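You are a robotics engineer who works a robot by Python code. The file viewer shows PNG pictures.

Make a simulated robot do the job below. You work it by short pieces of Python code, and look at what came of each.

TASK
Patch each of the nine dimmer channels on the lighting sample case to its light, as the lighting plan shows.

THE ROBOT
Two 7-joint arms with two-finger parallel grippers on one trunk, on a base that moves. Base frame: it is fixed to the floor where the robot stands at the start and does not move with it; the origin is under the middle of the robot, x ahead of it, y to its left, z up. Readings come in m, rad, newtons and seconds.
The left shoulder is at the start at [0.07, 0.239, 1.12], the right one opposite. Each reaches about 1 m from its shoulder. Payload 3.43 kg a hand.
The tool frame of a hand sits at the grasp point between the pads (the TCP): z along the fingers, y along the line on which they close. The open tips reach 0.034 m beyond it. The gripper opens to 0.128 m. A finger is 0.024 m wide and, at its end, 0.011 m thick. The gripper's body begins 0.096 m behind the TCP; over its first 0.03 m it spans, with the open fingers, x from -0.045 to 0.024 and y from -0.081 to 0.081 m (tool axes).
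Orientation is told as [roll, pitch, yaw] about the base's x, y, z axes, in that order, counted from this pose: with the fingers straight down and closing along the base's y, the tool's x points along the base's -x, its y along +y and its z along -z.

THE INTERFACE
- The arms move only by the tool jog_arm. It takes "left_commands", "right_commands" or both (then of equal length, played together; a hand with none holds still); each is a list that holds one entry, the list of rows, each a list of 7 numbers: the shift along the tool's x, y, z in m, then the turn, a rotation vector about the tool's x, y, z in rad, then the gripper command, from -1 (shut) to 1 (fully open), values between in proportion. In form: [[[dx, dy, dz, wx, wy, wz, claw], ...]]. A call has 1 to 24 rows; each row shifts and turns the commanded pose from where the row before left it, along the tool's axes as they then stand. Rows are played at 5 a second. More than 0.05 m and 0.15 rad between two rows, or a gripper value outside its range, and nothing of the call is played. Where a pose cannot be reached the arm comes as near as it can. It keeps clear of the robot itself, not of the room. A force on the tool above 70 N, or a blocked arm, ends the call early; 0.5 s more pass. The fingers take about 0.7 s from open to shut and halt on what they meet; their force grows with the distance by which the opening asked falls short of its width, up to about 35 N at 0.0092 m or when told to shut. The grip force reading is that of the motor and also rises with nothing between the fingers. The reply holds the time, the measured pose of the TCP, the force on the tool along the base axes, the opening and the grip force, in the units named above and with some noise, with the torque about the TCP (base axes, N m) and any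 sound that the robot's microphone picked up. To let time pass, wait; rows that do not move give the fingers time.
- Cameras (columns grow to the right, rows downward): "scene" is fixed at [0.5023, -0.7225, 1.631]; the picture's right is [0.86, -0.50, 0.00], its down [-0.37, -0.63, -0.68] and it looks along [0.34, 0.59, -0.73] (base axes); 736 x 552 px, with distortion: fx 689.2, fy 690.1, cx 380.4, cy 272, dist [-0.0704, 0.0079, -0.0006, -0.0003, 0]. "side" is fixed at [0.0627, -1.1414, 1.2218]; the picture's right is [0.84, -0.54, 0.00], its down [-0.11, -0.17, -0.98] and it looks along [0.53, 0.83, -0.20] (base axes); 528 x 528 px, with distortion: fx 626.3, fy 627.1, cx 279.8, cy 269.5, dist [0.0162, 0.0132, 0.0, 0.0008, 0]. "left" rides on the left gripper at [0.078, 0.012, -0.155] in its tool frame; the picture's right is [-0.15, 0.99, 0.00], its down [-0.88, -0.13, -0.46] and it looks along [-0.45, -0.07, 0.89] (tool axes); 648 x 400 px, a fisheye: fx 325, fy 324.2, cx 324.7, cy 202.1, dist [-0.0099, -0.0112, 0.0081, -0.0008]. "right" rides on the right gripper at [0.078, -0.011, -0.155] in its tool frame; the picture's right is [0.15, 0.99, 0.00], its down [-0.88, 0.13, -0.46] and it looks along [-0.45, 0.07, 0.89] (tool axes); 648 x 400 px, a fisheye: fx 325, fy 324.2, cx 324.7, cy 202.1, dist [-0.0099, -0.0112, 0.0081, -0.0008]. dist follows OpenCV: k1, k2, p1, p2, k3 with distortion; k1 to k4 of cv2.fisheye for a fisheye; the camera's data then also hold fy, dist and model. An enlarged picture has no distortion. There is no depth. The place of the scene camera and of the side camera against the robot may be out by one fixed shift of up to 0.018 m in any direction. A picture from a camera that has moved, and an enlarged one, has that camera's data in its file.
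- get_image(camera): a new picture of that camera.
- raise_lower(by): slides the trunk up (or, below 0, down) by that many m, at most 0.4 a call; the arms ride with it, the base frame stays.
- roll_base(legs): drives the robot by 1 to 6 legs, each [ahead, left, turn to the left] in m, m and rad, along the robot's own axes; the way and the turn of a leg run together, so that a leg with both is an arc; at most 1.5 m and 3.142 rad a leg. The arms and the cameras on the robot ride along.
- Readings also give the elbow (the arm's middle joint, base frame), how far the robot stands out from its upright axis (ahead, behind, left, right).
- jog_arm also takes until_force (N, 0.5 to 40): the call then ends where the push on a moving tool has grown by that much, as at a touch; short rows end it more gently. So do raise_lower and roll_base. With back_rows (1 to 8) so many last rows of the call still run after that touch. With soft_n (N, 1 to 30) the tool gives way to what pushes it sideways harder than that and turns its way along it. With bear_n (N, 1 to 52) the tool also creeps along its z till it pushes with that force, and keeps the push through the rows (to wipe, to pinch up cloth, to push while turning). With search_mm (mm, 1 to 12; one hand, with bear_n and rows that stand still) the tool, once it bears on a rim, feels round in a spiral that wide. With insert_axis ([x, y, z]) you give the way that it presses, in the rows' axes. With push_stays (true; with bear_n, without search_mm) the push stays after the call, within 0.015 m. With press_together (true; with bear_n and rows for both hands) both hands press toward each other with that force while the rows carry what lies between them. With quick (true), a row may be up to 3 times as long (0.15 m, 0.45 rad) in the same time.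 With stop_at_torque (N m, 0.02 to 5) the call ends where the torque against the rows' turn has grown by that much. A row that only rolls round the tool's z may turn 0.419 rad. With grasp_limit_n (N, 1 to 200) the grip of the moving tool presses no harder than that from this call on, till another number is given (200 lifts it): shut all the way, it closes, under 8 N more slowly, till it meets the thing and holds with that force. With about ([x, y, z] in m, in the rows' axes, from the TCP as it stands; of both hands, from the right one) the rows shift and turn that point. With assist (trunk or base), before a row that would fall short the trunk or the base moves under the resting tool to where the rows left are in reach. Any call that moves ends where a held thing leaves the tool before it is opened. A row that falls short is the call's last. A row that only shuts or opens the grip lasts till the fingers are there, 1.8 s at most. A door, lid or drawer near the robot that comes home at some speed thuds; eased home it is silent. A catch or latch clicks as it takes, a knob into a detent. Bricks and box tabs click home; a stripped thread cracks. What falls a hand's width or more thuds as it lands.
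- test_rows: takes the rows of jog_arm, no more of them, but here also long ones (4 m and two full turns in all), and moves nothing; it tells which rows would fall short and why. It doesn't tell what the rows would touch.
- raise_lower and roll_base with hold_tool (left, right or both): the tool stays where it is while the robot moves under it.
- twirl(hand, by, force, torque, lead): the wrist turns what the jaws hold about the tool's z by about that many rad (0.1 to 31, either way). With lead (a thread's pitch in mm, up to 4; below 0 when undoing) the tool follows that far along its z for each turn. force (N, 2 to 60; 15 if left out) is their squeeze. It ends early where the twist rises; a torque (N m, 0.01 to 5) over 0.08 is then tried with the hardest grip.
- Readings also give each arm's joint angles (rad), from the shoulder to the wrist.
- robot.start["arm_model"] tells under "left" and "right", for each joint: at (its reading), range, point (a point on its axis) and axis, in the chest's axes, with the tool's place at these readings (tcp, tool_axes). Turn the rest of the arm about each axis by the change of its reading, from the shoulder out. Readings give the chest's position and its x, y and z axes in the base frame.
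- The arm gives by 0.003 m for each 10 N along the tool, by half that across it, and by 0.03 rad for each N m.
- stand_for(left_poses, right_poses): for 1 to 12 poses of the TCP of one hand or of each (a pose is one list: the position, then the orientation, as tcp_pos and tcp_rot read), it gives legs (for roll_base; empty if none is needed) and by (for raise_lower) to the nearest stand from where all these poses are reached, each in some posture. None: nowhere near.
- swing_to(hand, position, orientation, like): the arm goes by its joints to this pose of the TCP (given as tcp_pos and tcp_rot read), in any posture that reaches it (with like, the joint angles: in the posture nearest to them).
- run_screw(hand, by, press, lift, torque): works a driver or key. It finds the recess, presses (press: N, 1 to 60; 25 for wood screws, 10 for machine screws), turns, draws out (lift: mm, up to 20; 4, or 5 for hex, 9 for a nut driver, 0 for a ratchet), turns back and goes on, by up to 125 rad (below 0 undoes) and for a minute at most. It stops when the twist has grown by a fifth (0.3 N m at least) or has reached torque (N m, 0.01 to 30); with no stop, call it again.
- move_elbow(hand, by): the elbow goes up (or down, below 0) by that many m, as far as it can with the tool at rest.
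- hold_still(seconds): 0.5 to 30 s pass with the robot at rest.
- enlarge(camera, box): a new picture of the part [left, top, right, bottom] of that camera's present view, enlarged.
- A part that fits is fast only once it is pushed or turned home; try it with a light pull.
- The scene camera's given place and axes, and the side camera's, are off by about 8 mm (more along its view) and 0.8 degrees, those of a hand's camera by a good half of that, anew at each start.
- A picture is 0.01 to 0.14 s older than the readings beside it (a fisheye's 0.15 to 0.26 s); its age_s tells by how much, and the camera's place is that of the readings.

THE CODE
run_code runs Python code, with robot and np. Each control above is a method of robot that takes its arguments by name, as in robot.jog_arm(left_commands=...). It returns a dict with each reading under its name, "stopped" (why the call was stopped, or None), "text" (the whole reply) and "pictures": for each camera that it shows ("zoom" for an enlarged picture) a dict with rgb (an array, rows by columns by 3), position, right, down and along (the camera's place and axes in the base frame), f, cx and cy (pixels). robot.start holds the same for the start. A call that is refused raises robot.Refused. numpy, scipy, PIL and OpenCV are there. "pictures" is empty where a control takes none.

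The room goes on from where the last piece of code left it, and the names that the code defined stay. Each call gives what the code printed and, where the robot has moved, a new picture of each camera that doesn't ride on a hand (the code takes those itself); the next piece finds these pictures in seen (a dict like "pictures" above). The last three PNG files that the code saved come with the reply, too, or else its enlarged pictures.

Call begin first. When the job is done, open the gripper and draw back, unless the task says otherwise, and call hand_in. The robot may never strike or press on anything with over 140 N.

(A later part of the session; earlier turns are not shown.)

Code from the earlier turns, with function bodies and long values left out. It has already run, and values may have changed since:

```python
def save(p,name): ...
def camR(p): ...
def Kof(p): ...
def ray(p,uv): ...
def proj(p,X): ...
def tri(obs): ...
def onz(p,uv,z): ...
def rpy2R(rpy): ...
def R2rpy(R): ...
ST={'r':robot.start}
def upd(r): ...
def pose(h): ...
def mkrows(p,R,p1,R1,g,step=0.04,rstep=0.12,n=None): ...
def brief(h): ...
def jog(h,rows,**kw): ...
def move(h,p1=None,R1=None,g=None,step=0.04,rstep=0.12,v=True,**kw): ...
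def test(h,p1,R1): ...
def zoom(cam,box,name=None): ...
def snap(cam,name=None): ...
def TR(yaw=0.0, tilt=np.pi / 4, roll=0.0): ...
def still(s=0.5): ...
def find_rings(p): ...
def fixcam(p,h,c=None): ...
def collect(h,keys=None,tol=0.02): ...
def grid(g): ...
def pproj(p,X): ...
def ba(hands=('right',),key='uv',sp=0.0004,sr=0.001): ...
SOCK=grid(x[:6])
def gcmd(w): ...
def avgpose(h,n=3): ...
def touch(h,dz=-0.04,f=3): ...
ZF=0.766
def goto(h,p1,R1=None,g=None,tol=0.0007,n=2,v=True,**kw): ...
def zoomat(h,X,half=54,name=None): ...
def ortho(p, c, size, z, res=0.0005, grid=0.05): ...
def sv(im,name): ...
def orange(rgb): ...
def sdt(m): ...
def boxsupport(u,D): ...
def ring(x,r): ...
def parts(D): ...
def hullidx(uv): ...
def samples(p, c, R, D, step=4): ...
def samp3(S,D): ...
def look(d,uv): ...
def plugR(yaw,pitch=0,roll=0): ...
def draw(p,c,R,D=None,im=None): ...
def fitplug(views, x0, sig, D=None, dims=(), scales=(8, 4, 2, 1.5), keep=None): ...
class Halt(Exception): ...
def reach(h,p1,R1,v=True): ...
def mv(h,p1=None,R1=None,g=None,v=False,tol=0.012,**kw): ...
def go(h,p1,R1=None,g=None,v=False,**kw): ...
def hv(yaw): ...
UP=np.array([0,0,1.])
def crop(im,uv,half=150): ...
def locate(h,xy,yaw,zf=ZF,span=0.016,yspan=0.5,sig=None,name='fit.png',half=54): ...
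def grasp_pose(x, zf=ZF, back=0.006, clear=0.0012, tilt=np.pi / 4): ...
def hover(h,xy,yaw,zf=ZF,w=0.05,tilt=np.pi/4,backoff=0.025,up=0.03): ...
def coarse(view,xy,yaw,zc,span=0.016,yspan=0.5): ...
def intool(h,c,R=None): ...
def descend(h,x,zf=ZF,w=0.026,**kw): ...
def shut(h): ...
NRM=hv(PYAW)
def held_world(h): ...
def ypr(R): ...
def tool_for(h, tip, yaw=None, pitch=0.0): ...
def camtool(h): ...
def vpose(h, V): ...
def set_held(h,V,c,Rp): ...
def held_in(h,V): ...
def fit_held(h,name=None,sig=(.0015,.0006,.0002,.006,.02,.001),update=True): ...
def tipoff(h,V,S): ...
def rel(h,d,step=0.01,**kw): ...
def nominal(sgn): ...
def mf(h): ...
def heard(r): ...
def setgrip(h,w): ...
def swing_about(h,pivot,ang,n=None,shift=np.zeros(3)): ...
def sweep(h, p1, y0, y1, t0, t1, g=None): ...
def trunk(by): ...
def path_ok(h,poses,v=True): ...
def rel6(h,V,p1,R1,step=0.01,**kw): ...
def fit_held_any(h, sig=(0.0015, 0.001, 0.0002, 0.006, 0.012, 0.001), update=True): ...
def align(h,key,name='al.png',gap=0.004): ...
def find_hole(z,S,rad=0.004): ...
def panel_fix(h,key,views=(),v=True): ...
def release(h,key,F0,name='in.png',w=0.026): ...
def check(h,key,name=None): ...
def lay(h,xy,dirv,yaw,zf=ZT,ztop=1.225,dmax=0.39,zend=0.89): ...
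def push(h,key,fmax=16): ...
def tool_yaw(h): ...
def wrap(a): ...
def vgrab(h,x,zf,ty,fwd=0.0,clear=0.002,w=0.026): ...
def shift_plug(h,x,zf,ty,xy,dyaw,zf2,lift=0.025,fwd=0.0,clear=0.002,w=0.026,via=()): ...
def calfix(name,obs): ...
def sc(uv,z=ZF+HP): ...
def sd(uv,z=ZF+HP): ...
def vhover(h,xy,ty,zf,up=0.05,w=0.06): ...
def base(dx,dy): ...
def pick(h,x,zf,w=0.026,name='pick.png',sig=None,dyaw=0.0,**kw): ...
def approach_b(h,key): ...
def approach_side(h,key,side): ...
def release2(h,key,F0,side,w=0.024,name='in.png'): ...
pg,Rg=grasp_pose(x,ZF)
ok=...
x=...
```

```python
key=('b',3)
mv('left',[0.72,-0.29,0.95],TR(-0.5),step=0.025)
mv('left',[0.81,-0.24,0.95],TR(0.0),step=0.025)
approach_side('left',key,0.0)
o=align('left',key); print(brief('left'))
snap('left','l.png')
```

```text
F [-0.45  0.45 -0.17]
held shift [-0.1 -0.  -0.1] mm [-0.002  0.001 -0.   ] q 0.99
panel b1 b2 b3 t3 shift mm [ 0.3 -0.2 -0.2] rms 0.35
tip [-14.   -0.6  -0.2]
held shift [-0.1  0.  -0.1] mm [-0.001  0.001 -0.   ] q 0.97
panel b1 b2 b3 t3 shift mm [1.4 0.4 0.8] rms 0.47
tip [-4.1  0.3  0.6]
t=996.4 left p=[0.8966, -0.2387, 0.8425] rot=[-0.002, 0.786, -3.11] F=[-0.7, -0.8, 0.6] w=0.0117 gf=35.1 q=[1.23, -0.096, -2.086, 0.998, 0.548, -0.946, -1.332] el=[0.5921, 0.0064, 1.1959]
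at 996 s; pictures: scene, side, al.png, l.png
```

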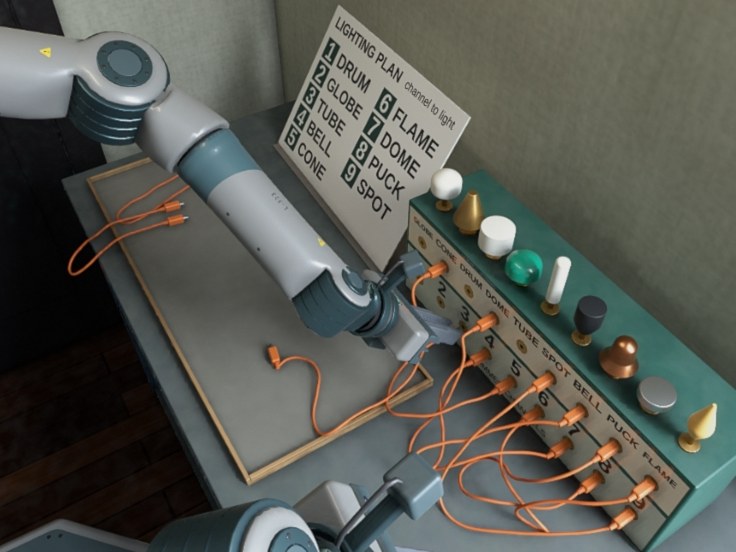

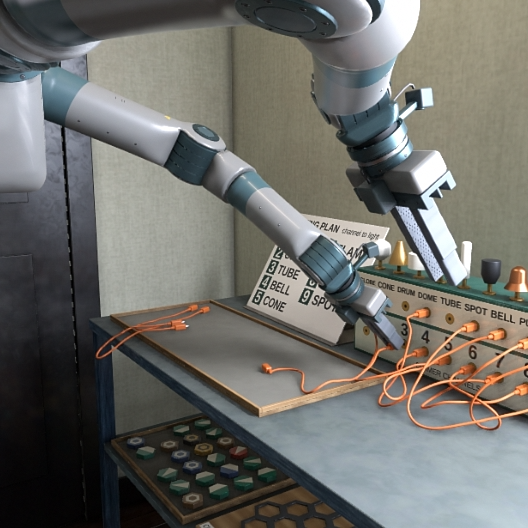

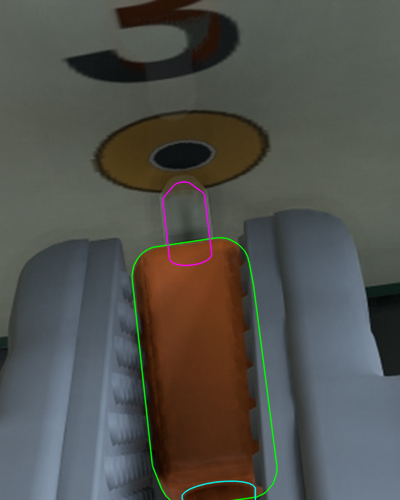

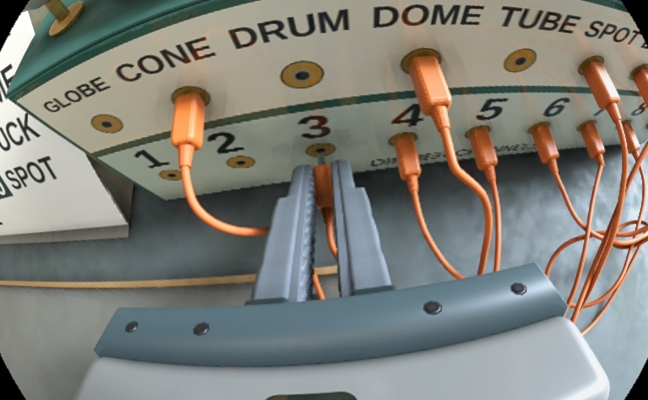

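```python
rel('left',-0.0008*UP)
ok,F0=push('left',key)
if not ok: raise Halt('no snap')
release('left',key,F0)
rel('left',-0.03*NRM+0.09*UP,step=0.015); print(ST['r']['left_contact_force'])
mv('left',[0.68,0.18,1.02],TR(-0.2,0.7))
g=sc((273,355))
mv('right',[0.66,-0.42,0.98],TR(0.4))
mv('right',[0.67,-0.22,0.92],TR(1.1))
hover('right',g[:2],1.35)
x,q,V=locate('right',g[:2],1.35); print(brief('right'))
```

```text
2:(-0,-1,0) 4:(0,-0,0) 6:(1,-1,-2) 8:(3,-0,-2) 10:(5,1,1) 12:(7,1,1) 14:(10,1,2) 15:(11,2,2) 16:(8,1,2)['heard: snap'] 18:(10,2,2) 19:(11,1,2) 20:(15,3,3)
eased [ 0.5 -0.3  0. ]
released [] [0.0, -0.5, 1.6]
('b', 3) gap mm 0.5 lat -0.1 [0.04 0.   0.02] q 0.98
[-0.4, 0.3, -0.6]
locate [ 0.6883 -0.1129  0.7723  1.3838 -0.0008  0.0176] q 0.92 coarse 0.93
t=1028.3 right p=[0.6761, -0.1589, 0.8306] rot=[0.003, 0.78, -1.785] F=[-0.8, 0.1, -0.5] w=0.0496 gf=0.0 q=[1.281, 0.468, -2.18, 1.672, 0.614, -0.133, -2.552] el=[0.5718, -0.571, 1.2188]
at 1028 s; pictures: scene, side, in.png, fit.png
```

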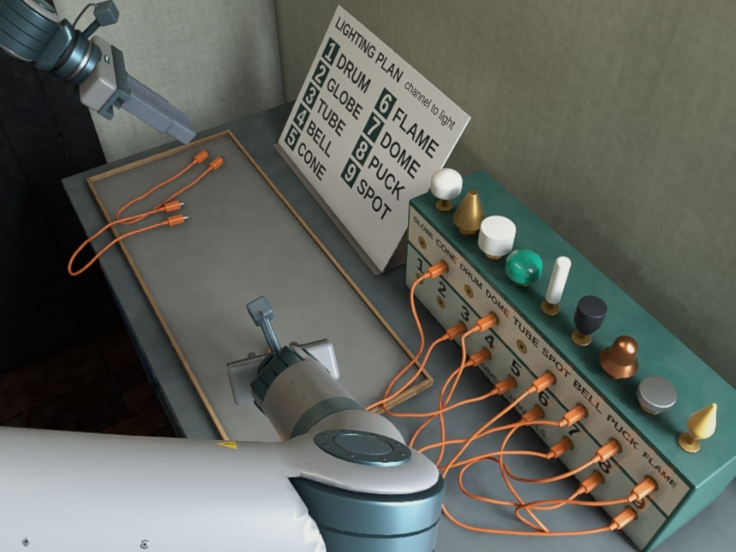

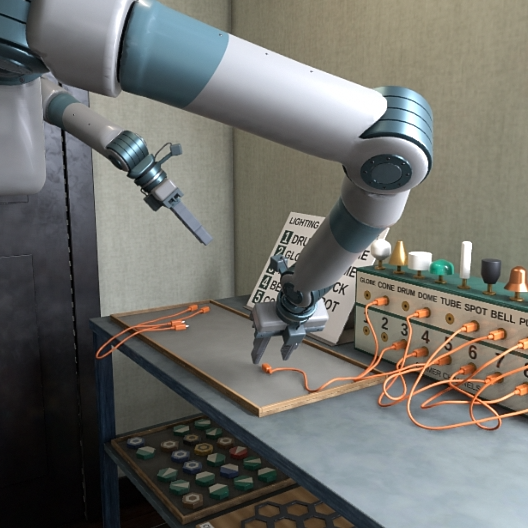

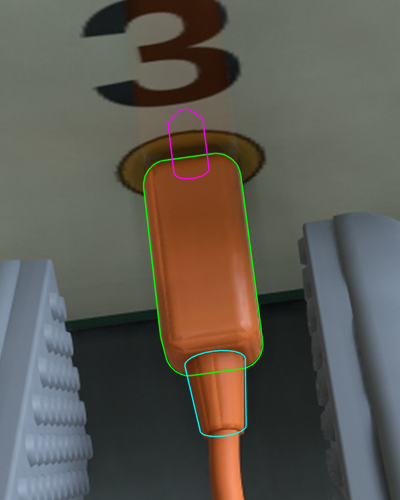

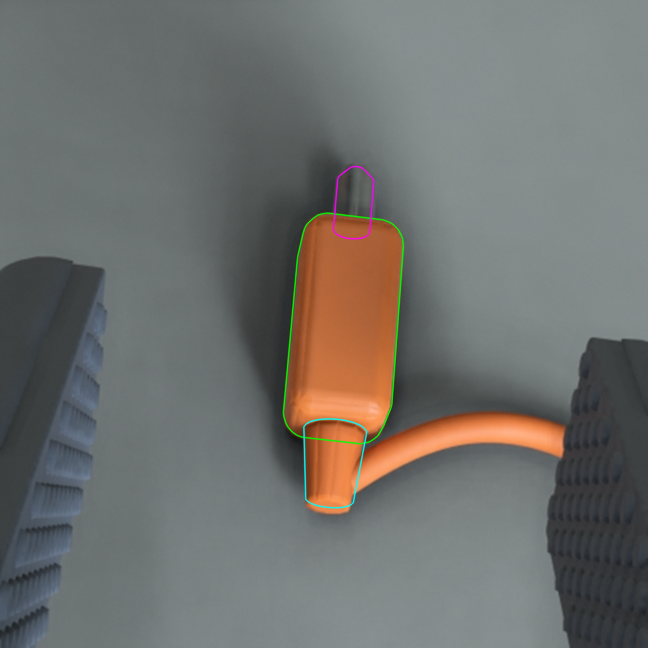

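```python
pick('right',x,ZF,w=0.023,back=0.005)
rel('right',0.06*UP,step=0.02)
mv('right',[0.72,-0.24,0.94],TR(0.6),rstep=0.1,step=0.025)
key=('t',5)
mv('right',[0.80,-0.34,0.96],TR(0.05),rstep=0.1,step=0.025)
p,R=tool_for('right',SOCK[key]-0.045*NRM+0.02*UP); mv('right',p,R,step=0.015,until_force=5)
o=align('right',key); print(brief('right'))
snap('right','r.png')
```

```text
locate [ 0.6884 -0.1141  0.7723  1.3873 -0.0001  0.0202] q 0.94 coarse 0.94
locate [ 0.6888 -0.1128  0.7723  1.3871 -0.0003  0.015 ] q 0.94 coarse 0.94
in tool [-0.0047  0.0001  0.0335] F [0.2, 0.1, 0.0]
shut w 0.0117 gf 35.5 F [0.5, -0.4, 0.7]
held shift [ 0.4 -0.2  0. ] mm [-0.002 -0.001  0.   ] q 0.79
held shift [-0.  -0.1  0. ] mm [-0.002  0.    -0.   ] q 0.67
panel t3 t5 shift mm [0.1 0.2 0.5] rms 0.16
tip [-15.7  -0.    0.4]
held shift [ 0.1 -0.   0. ] mm [-0.  0.  0.] q 0.66
panel t5 shift mm [-0.2  0.1 -0.1] rms 0.09
tip [-3.5  0.2 -0.7]
held shift [ 0.  -0.1  0. ] mm [0.    0.001 0.   ] q 0.67
panel t5 shift mm [1.2 0.1 0.4] rms 0.38
tip [-4.9  0.2  0.1]
t=1046.4 right p=[0.8987, -0.3512, 0.9245] rot=[0.0, 0.782, -3.111] F=[-0.3, -0.7, -0.4] w=0.0117 gf=35.2 q=[1.059, 0.599, -1.485, 1.569, 0.382, -1.007, -1.869] el=[0.5277, -0.6167, 1.1727]
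at 1046 s; pictures: scene, side, pick.png, al.png, r.png
```

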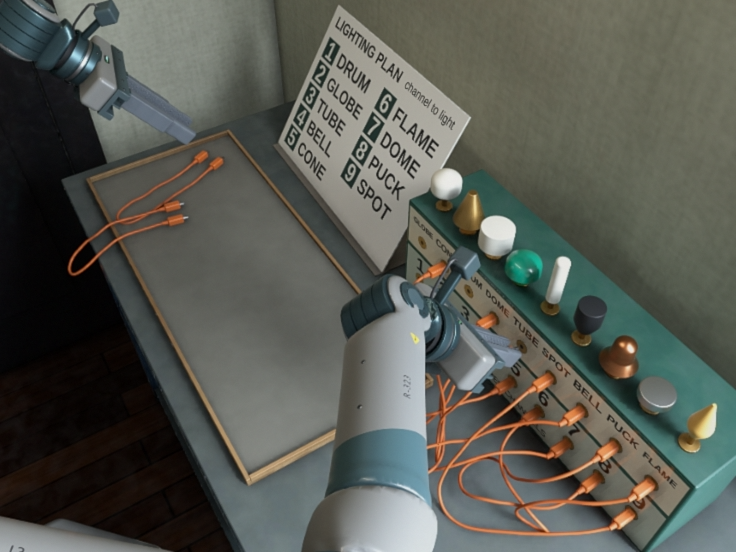

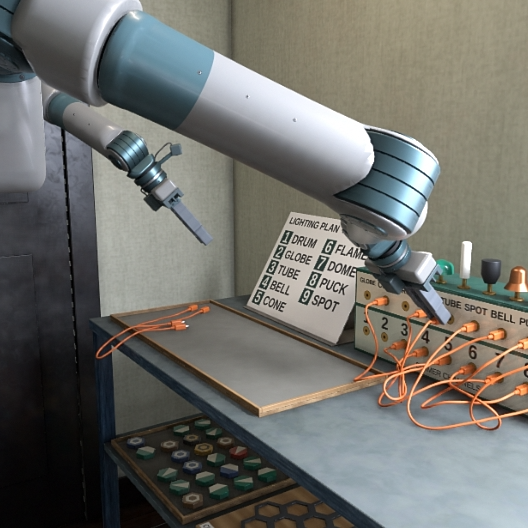

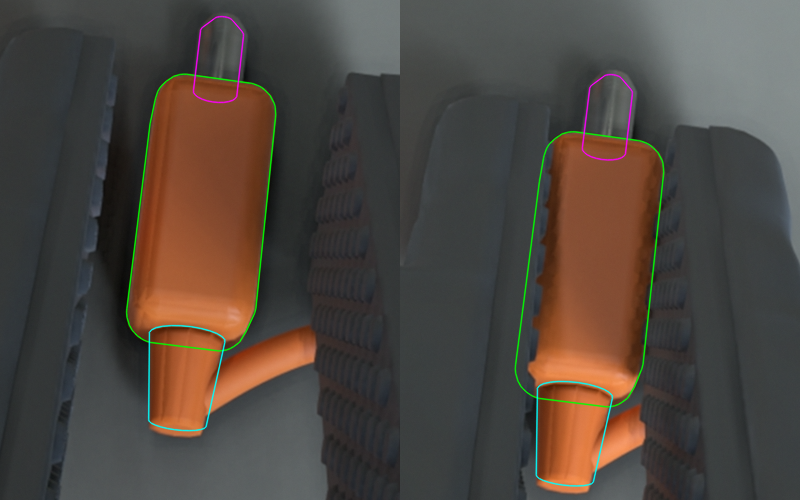

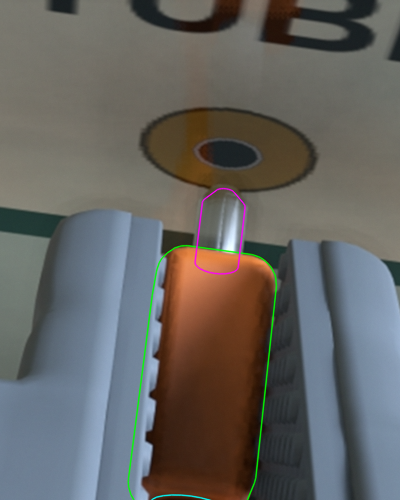

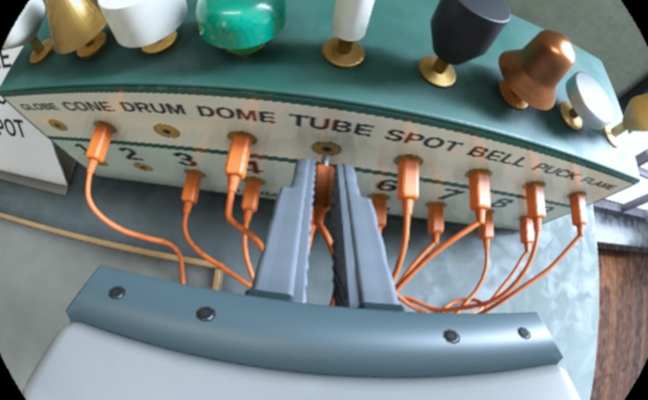

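```python
ok,F0=push('right',key)
if not ok: raise Halt('no snap')
release('right',key,F0)
rel('right',-0.05*NRM+0.06*UP,step=0.015); print(ST['r']['right_contact_force'])
mv('right',[0.62,-0.64,1.10],TR(-0.1,0.6))
mv('left',[0.64,0.24,0.92],TR(-0.1))
hover('left',[0.66,0.247],-0.1)
x,q,V=locate('left',[0.66,0.247],-0.1); print(brief('left'))
```

```text
2:(0,0,-0) 4:(0,0,-0) 6:(1,-1,-2) 8:(3,-2,-3) 10:(4,-2,-3) 12:(7,-2,-1) 14:(10,-2,0) 15:(7,-2,-2) 17:(7,-2,-1)['heard: snap'] 19:(11,-2,0) 20:(15,-3,1)
eased [ 1.2 -1.9 -0.6]
released [] [1.3, 0.6, -1.2]
('t', 5) gap mm -0.2 lat -0.1 [0.02 0.   0.  ] q 0.7
[0.4, -0.3, -0.2]
locate [ 0.6583  0.2488  0.7723 -0.141   0.0001 -0.0141] q 1.0 coarse 1.0
t=1073.8 left p=[0.614, 0.2511, 0.8322] rot=[-0.005, 0.787, 3.034] F=[0.3, -0.2, 0.2] w=0.0499 gf=0.1 q=[1.012, 1.22, -2.072, 2.0, -0.384, -0.742, -1.21] el=[0.3331, 0.469, 1.2492]
at 1074 s; pictures: scene, side, in.png, fit.png
```

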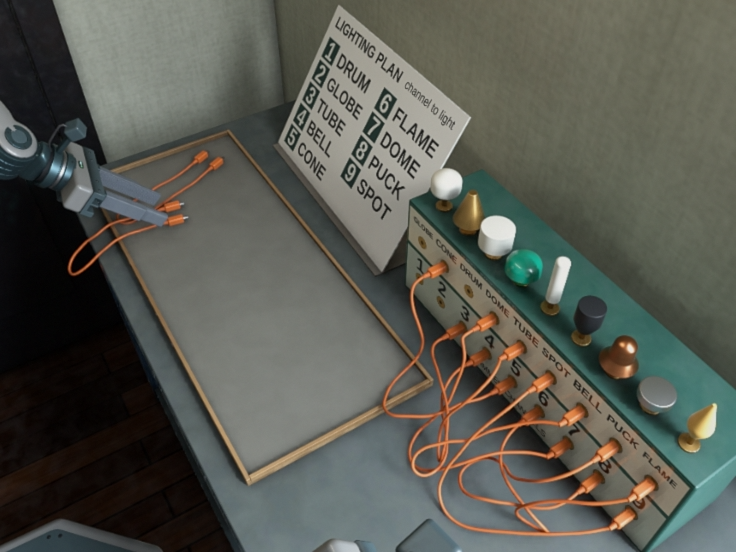

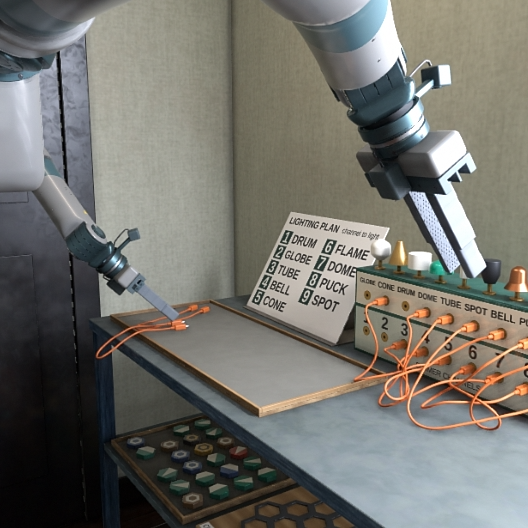

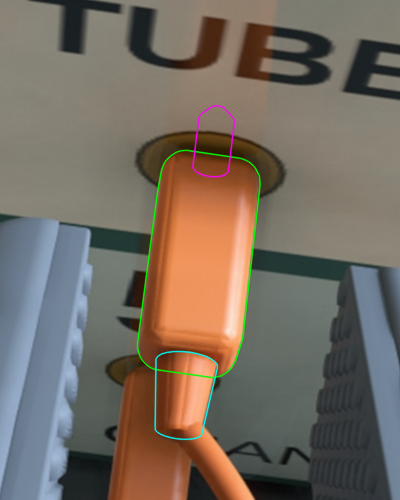

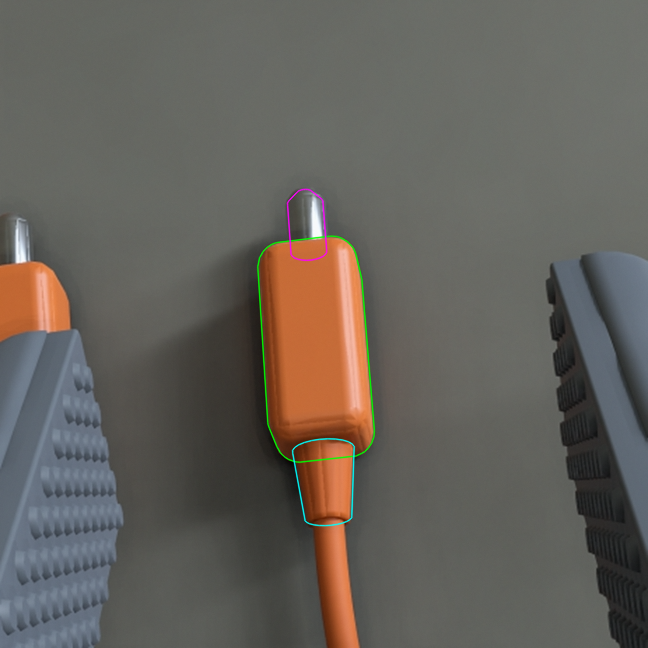

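```python
pick('left',x,ZF)
rel('left',0.06*UP,step=0.02)
mv('left',[0.70,0.24,1.0],TR(-0.1),step=0.02)
mv('left',[0.74,0.18,1.10],TR(-0.3),step=0.02)
zoom('side',[70,190,330,450],'a.png')
mv('left',[0.75,0.02,1.08],TR(-0.6),step=0.02); print(brief('left'))
mv('left',[0.73,-0.16,0.98],TR(-0.9),step=0.02); print(brief('left'))
mv('left',[0.68,-0.34,0.92],TR(-1.0),step=0.02); still(); print(brief('left'))
zoom('side',[140,260,380,500],'b.png')
```

```text
locate [ 0.6593  0.2485  0.7723 -0.1418 -0.0003 -0.0385] q 0.97 coarse 0.98
locate [ 0.6596  0.2479  0.7723 -0.1423  0.0001 -0.0116] q 0.99 coarse 0.99
in tool [-0.0028  0.0016  0.0337] F [-0.3, 0.1, 0.7]
shut w 0.0116 gf 34.9 F [0.0, 0.5, -0.1]
held shift [ 0.7  0.2 -0.1] mm [-0.001  0.004  0.   ] q 0.99
t=1087.8 left p=[0.7491, 0.0198, 1.0811] rot=[0.002, 0.789, 2.542] F=[0.3, -0.3, 0.0] w=0.0116 gf=35.1 q=[1.691, 0.929, -2.047, 2.164, 0.663, -0.677, -2.032] el=[0.476, 0.4012, 1.3681]
t=1090.5 left p=[0.7321, -0.16, 0.9814] rot=[-0.002, 0.787, 2.239] F=[0.2, 0.9, -0.2] w=0.0116 gf=35.2 q=[1.452, 0.546, -2.009, 1.972, 0.482, -0.618, -2.011] el=[0.5734, 0.2752, 1.2903]
t=1093.6 left p=[0.6795, -0.3405, 0.9194] rot=[0.007, 0.784, 2.148] F=[-0.4, -0.4, 0.0] w=0.0116 gf=34.7 q=[1.286, 0.155, -1.97, 1.758, 0.405, -0.731, -1.941] el=[0.6005, 0.1148, 1.2209]
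at 1094 s; pictures: scene, side, pick.png, a.png, b.png
```

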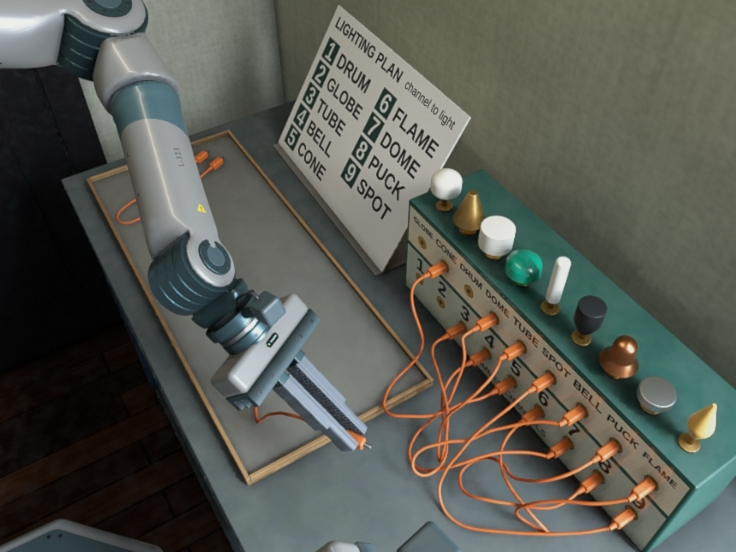

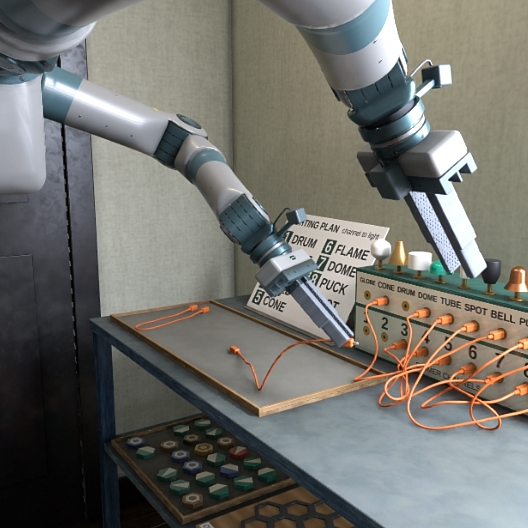

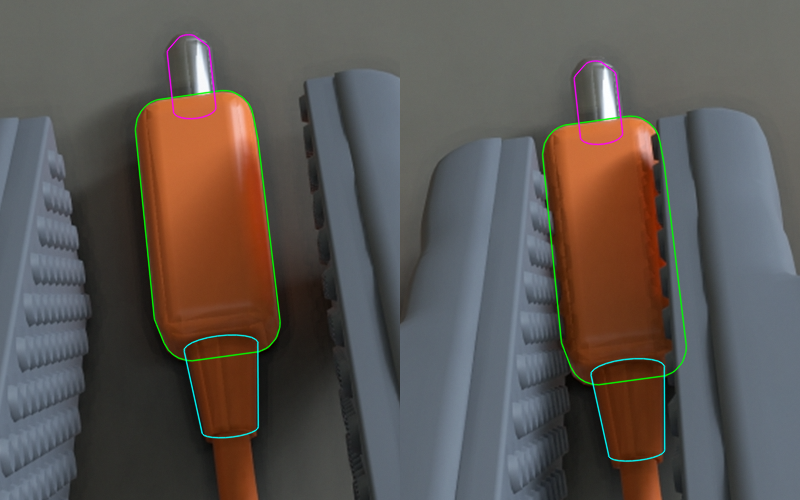

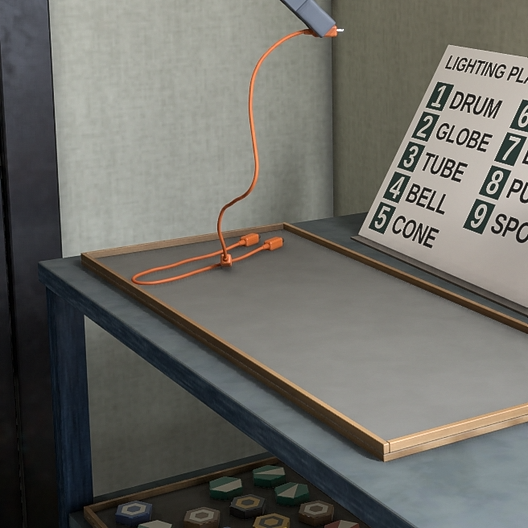

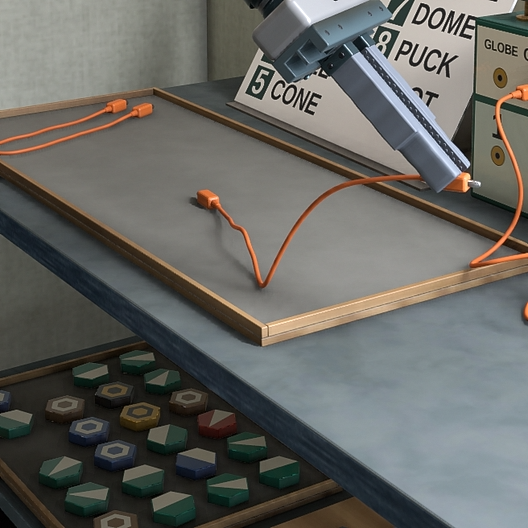

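```python
key=('b',1)
mv('left',[0.72,-0.20,0.95],TR(-0.5),step=0.025)
mv('left',[0.81,-0.125,0.95],TR(0.0),step=0.025)
approach_side('left',key,0.005)
o=align('left',key); print(brief('left'))
snap('left','l.png')
```

```text
F [-0.19  0.13 -0.33]
held shift [ 0.   0.  -0.1] mm [-0.002  0.001 -0.   ] q 0.94
panel b1 b2 t1 shift mm [ 0.3 -0.2  0. ] rms 0.26
tip [-14.7  -1.8  -0.6]
held shift [-0.   0.  -0.1] mm [-0.001  0.001 -0.   ] q 1.0
panel b1 b2 t1 shift mm [ 0.5 -0.6 -0.6] rms 0.55
tip [-4.  -0.8 -0.6]
held shift [ 0.   0.1 -0.1] mm [-0.002  0.001 -0.   ] q 0.99
panel b1 b2 t1 shift mm [-0.1  1.2 -1.2] rms 0.78
tip [-4.4  0.4 -0.7]
t=1107.2 left p=[0.8892, -0.1247, 0.8403] rot=[-0.005, 0.791, -3.118] F=[0.6, 0.2, 0.1] w=0.0116 gf=35.5 q=[1.094, 0.225, -1.765, 1.274, 0.298, -1.035, -1.52] el=[0.5726, 0.142, 1.1486]
at 1107 s; pictures: scene, side, al.png, l.png
```

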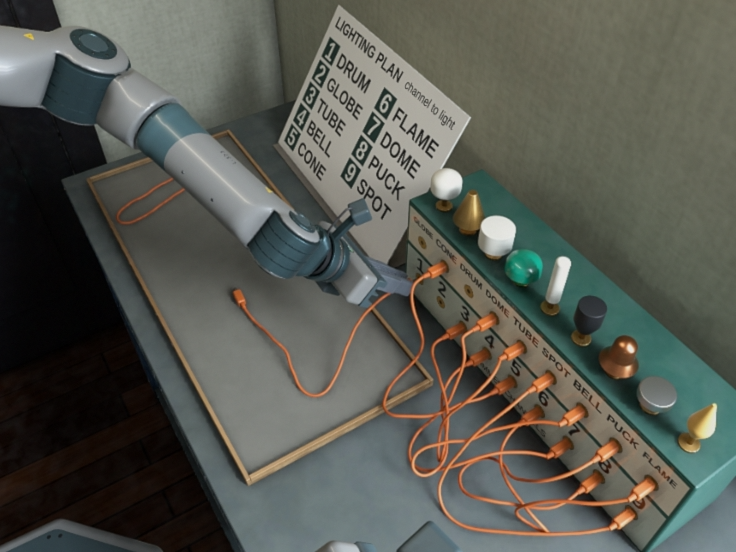

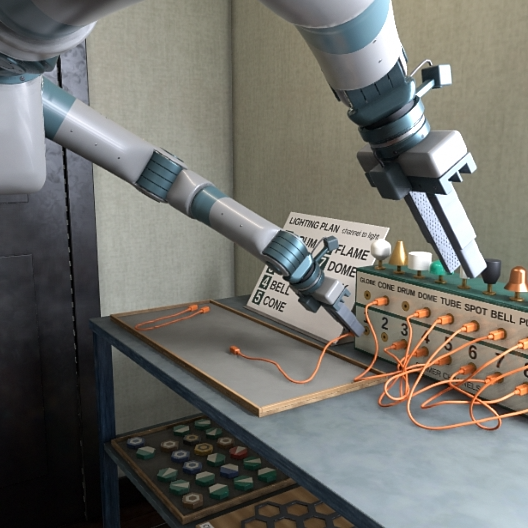

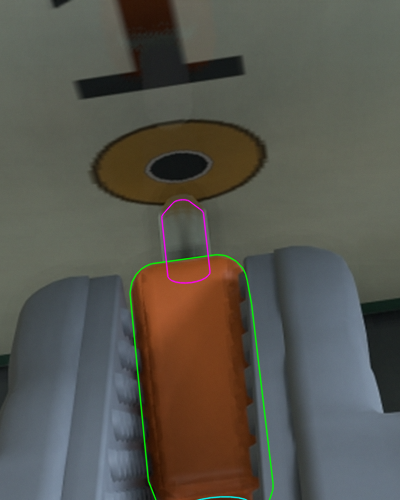

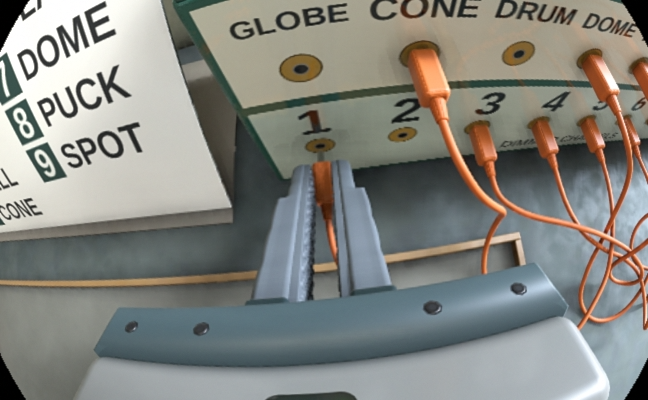

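```python
ok,F0=push('left',key)
if not ok: raise Halt('no snap')
release('left',key,F0)
rel('left',-0.03*NRM+0.09*UP,step=0.015); print(ST['r']['left_contact_force'])
mv('left',[0.68,0.28,1.02],TR(0.0,0.7))
g=sc((239,297))
mv('right',[0.66,-0.38,0.98],TR(0.4))
mv('right',[0.67,-0.12,0.92],TR(1.1))
hover('right',g[:2],1.45)
x,q,V=locate('right',g[:2],1.45); print(brief('right'))
```

```text
2:(-0,0,0) 4:(-0,-0,0) 6:(1,-0,0) 8:(2,0,-1) 10:(4,-1,-3) 12:(6,-0,-1) 14:(9,-0,-0) 15:(9,1,-0) 16:(8,1,-0)['heard: snap'] 18:(10,1,0) 20:(12,1,-2) 21:(15,2,1)
eased [-0.4 -2.4 -2. ]
released [] [0.5, -0.6, 0.0]
('b', 1) gap mm -0.2 lat 0.2 [0.03 0.   0.01] q 0.96
[0.0, 0.7, 0.1]
locate [ 0.6868  0.0185  0.7723  1.5094 -0.0009  0.0058] q 0.99 coarse 1.0
t=1139.7 right p=[0.6824, -0.0258, 0.8281] rot=[-0.003, 0.788, -1.695] F=[0.3, 0.2, -0.5] w=0.0499 gf=0.1 q=[1.311, 0.152, -2.239, 1.461, 0.876, -0.077, -2.662] el=[0.6093, -0.4398, 1.2205]
at 1140 s; pictures: scene, side, in.png, fit.png
```

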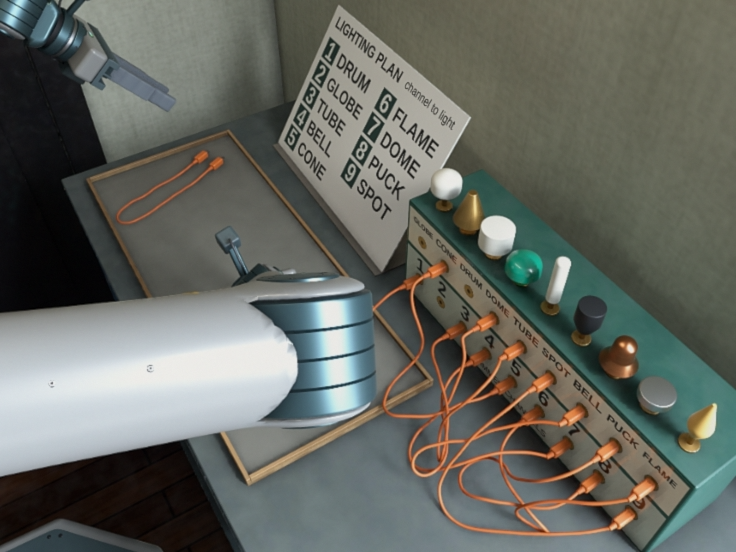

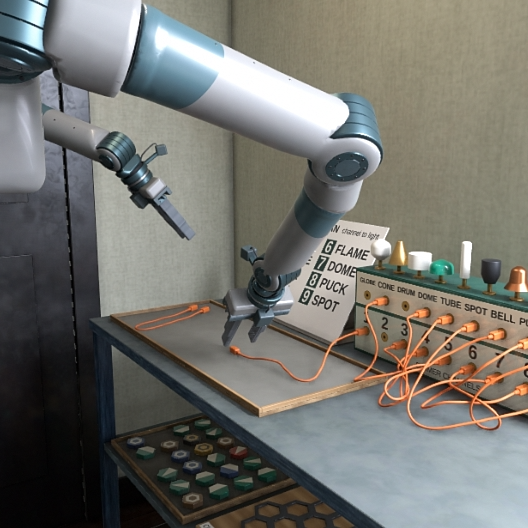

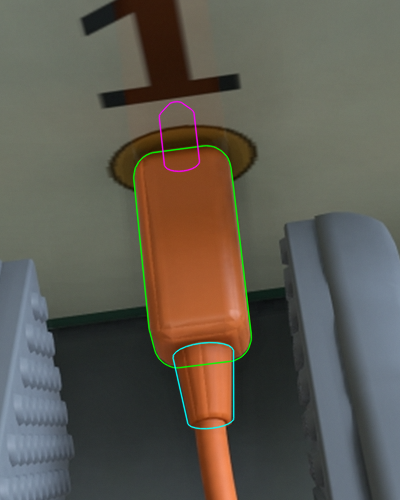

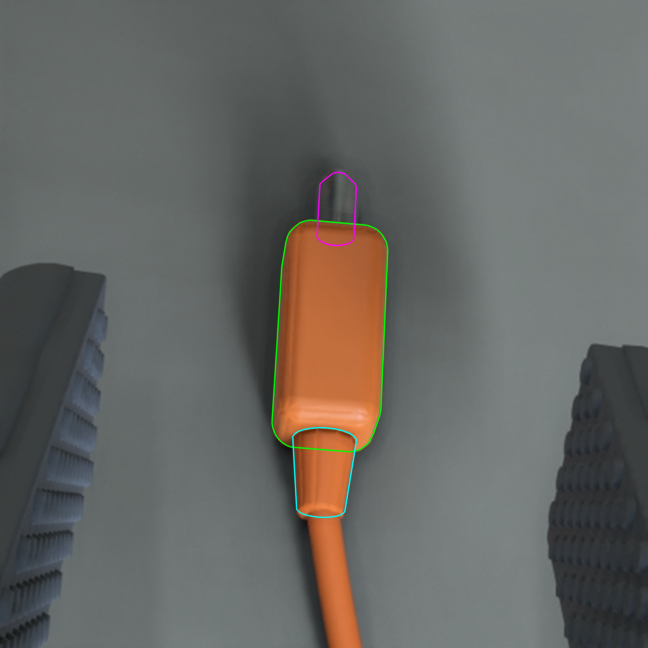

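```python
pick('right',x,ZF)
rel('right',0.06*UP,step=0.02)
mv('right',[0.72,-0.14,0.94],TR(0.6),rstep=0.1,step=0.025)
key=('t',3)
mv('right',[0.80,-0.235,0.96],TR(0.05),rstep=0.1,step=0.025)
p,R=tool_for('right',SOCK[key]-0.045*NRM+0.02*UP); mv('right',p,R,step=0.015,until_force=5)
o=align('right',key); print(brief('right'))
snap('right','r.png')
```

```text
locate [ 0.6868  0.0218  0.7723  1.5091 -0.0007  0.0112] q 0.96 coarse 1.0
locate [ 0.6878  0.0197  0.7723  1.5072 -0.0005 -0.0028] q 0.99 coarse 1.0
in tool [-0.0036  0.      0.0337] F [-1.1, -0.3, 0.4]
shut w 0.012 gf 35.3 F [-0.2, -0.6, 0.1]
held shift [ 0.3 -0.2  0.1] mm [ 0.003 -0.002 -0.   ] q 1.0
held shift [-0. -0.  0.] mm [ 0.  0. -0.] q 0.73
panel b2 t1 shift mm [0.7 0.2 0.1] rms 0.23
tip [-17.5  -0.5  -2.7]
held shift [ 0.  -0.1  0. ] mm [0.002 0.    0.   ] q 0.71
panel b2 t1 t3 shift mm [ 0.3 -0.  -1.5] rms 0.48
tip [-4.3  0.4  2.3]
held shift [ 0. -0.  0.] mm [0. 0. 0.] q 0.71
panel b2 t3 shift mm [ 0.  -0.6 -0.4] rms 0.25
tip [-4.1  0.1 -0.8]
t=1157.7 right p=[0.8959, -0.2378, 0.9213] rot=[-0.003, 0.782, -3.108] F=[0.4, -0.5, -0.7] w=0.012 gf=35.3 q=[1.075, 0.387, -1.515, 1.499, 0.347, -1.124, -1.792] el=[0.5631, -0.5313, 1.1583]
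at 1158 s; pictures: scene, side, pick.png, al.png, r.png
```

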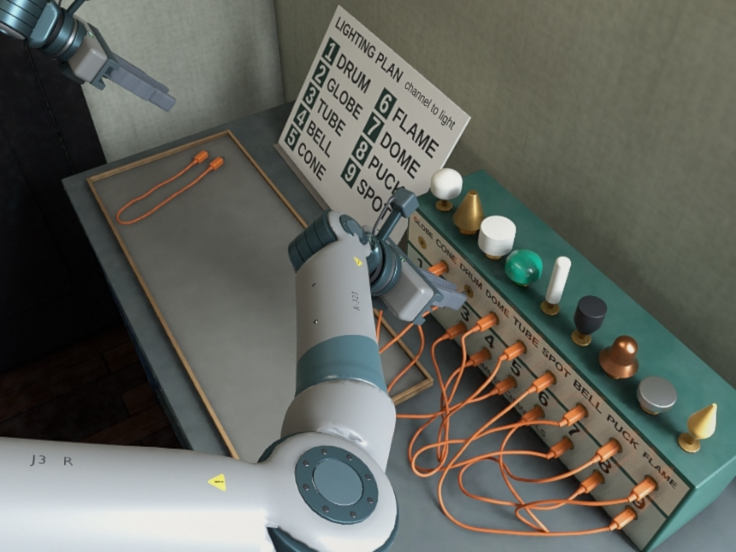

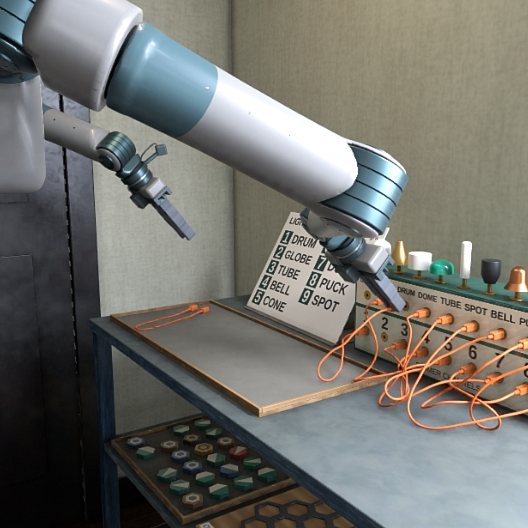

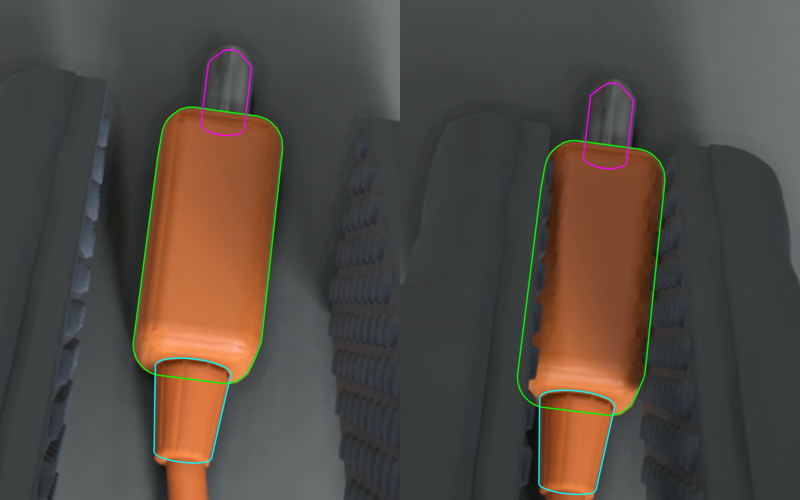

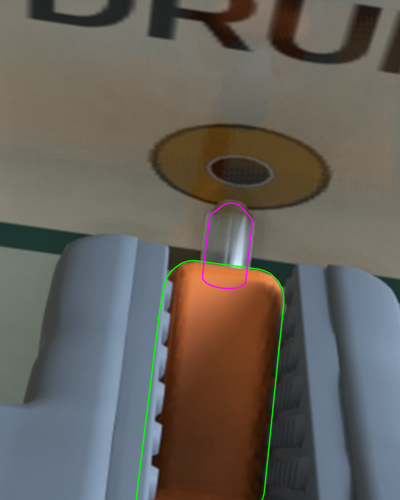

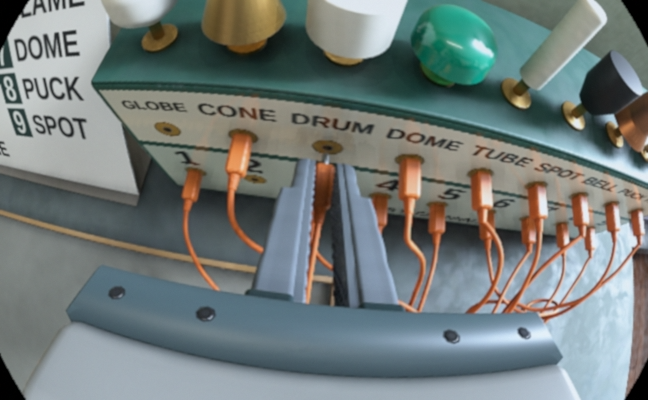

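```python
ok,F0=push('right',key)
if not ok: raise Halt('no snap')
release('right',key,F0)
rel('right',-0.05*NRM+0.06*UP,step=0.015); print(ST['r']['right_contact_force'])
mv('right',[0.62,-0.62,1.10],TR(-0.1,0.6))
mv('left',[0.73,0.32,0.93],TR(0.55))
hover('left',[0.785,0.365],0.55)
x,q,V=locate('left',[0.785,0.365],0.55); print(brief('left'))
```

```text
2:(-0,-0,0) 4:(-0,-0,0) 6:(1,-0,-1) 8:(3,-1,0) 10:(5,-2,1) 12:(7,-2,1) 14:(9,-1,1) 15:(9,-1,-1) 16:(7,-2,-0)['heard: snap'] 18:(9,-2,-0) 20:(11,-2,-0) 21:(15,-3,1)
eased [ 1.5  1.1 -2.6]
released [] [0.1, -1.0, 1.2]
('t', 3) gap mm 0.2 lat 0.1 [0.03 0.   0.01] q 0.77
[0.2, 0.1, 0.2]
locate [ 0.7829  0.3644  0.7723  0.4871 -0.0008 -0.0327] q 0.99 coarse 0.99
t=1186.8 left p=[0.746, 0.3394, 0.8326] rot=[0.002, 0.783, -2.589] F=[0.6, 0.9, -0.6] w=0.0496 gf=0.1 q=[1.004, 1.023, -1.796, 1.672, 0.161, -1.007, -1.178] el=[0.4028, 0.4216, 1.215]
at 1187 s; pictures: scene, side, in.png, fit.png
```

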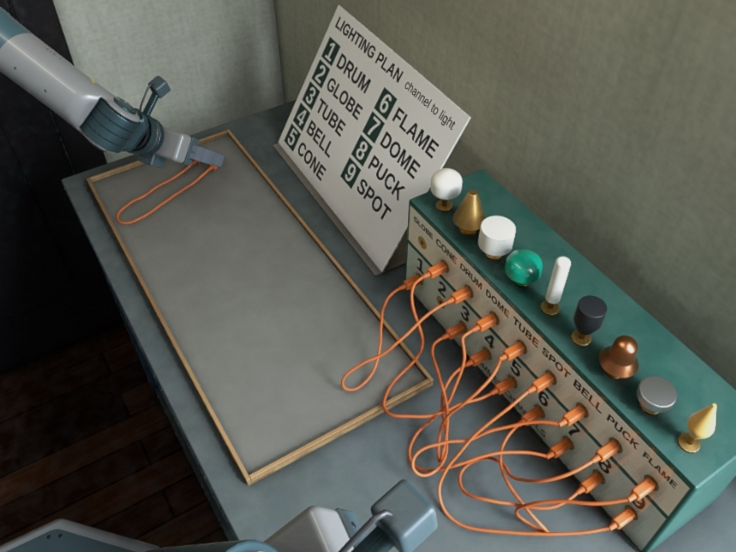

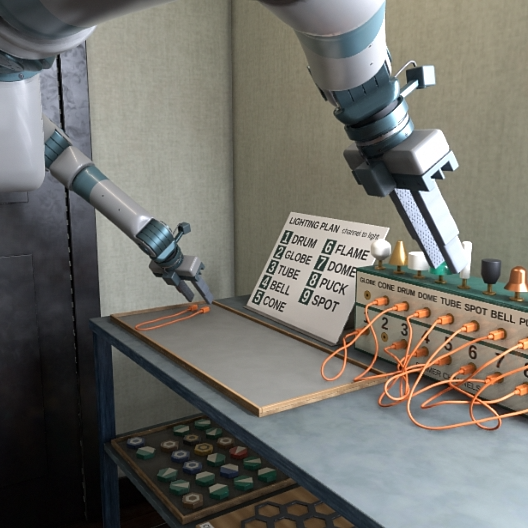

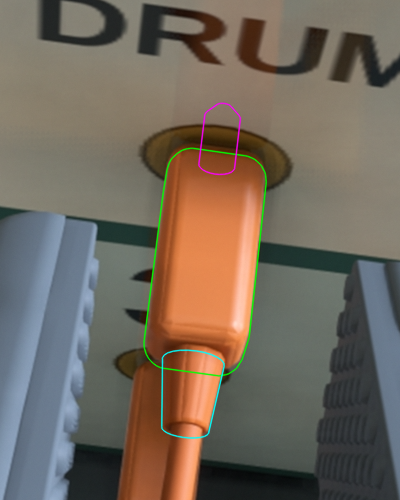

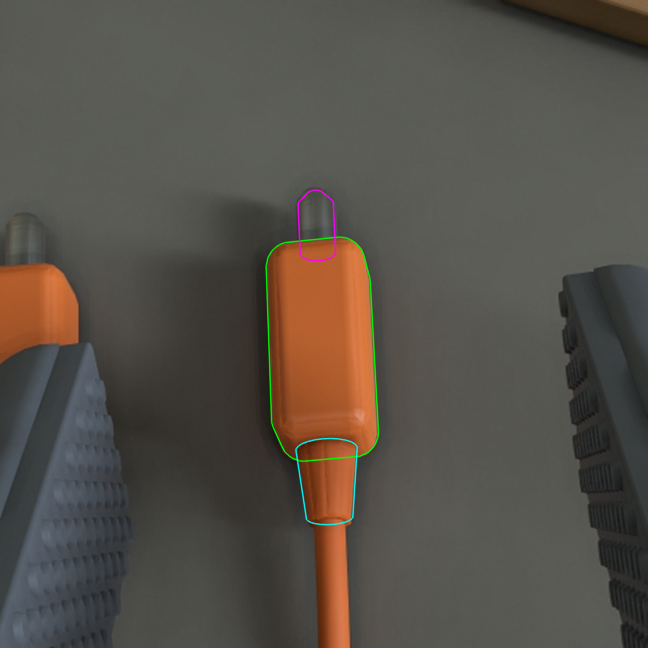

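```python
pick('left',x,ZF)
rel('left',0.06*UP,step=0.02)
mv('left',[0.76,0.28,1.0],TR(0.1),step=0.02)
mv('left',[0.75,0.14,1.06],TR(-0.4),step=0.02)
mv('left',[0.73,-0.02,1.02],TR(-0.7),step=0.02); print(brief('left'))
mv('left',[0.70,-0.18,0.96],TR(-0.9),step=0.02); print(brief('left'))
mv('left',[0.65,-0.35,0.92],TR(-1.0),step=0.02); still(); print(brief('left'))
zoom('side',[140,260,380,500],'b.png')
zoom('scene',[340,230,520,400],'a.png')
```

```text
locate [ 0.7835  0.365   0.7723  0.4885 -0.0005 -0.0263] q 1.0 coarse 1.0
locate [ 0.7826  0.3667  0.7723  0.4899 -0.0003 -0.0178] q 1.0 coarse 0.99
in tool [-0.0039 -0.0001  0.0352] F [0.2, 0.9, 0.4]
shut w 0.0117 gf 35.0 F [1.0, -0.8, -0.6]
held shift [0.4 0.3 0. ] mm [ 0.004 -0.001 -0.   ] q 0.99
t=1200.3 left p=[0.7327, -0.021, 1.022] rot=[-0.003, 0.787, 2.438] F=[0.6, -0.3, -0.3] w=0.0117 gf=35.2 q=[1.396, 0.88, -1.859, 2.122, 0.567, -0.705, -2.143] el=[0.4875, 0.3873, 1.2946]
t=1203.0 left p=[0.6982, -0.181, 0.9596] rot=[-0.001, 0.784, 2.243] F=[0.2, 0.0, -0.8] w=0.0117 gf=34.9 q=[1.26, 0.541, -1.854, 2.007, 0.44, -0.759, -2.101] el=[0.5574, 0.2717, 1.2317]
t=1206.0 left p=[0.6523, -0.3499, 0.9204] rot=[0.0, 0.787, 2.142] F=[-0.6, 0.2, 0.1] w=0.0117 gf=34.7 q=[1.161, 0.169, -1.855, 1.799, 0.384, -0.838, -2.058] el=[0.5881, 0.1163, 1.1806]
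at 1206 s; pictures: scene, side, pick.png, b.png, a.png
```

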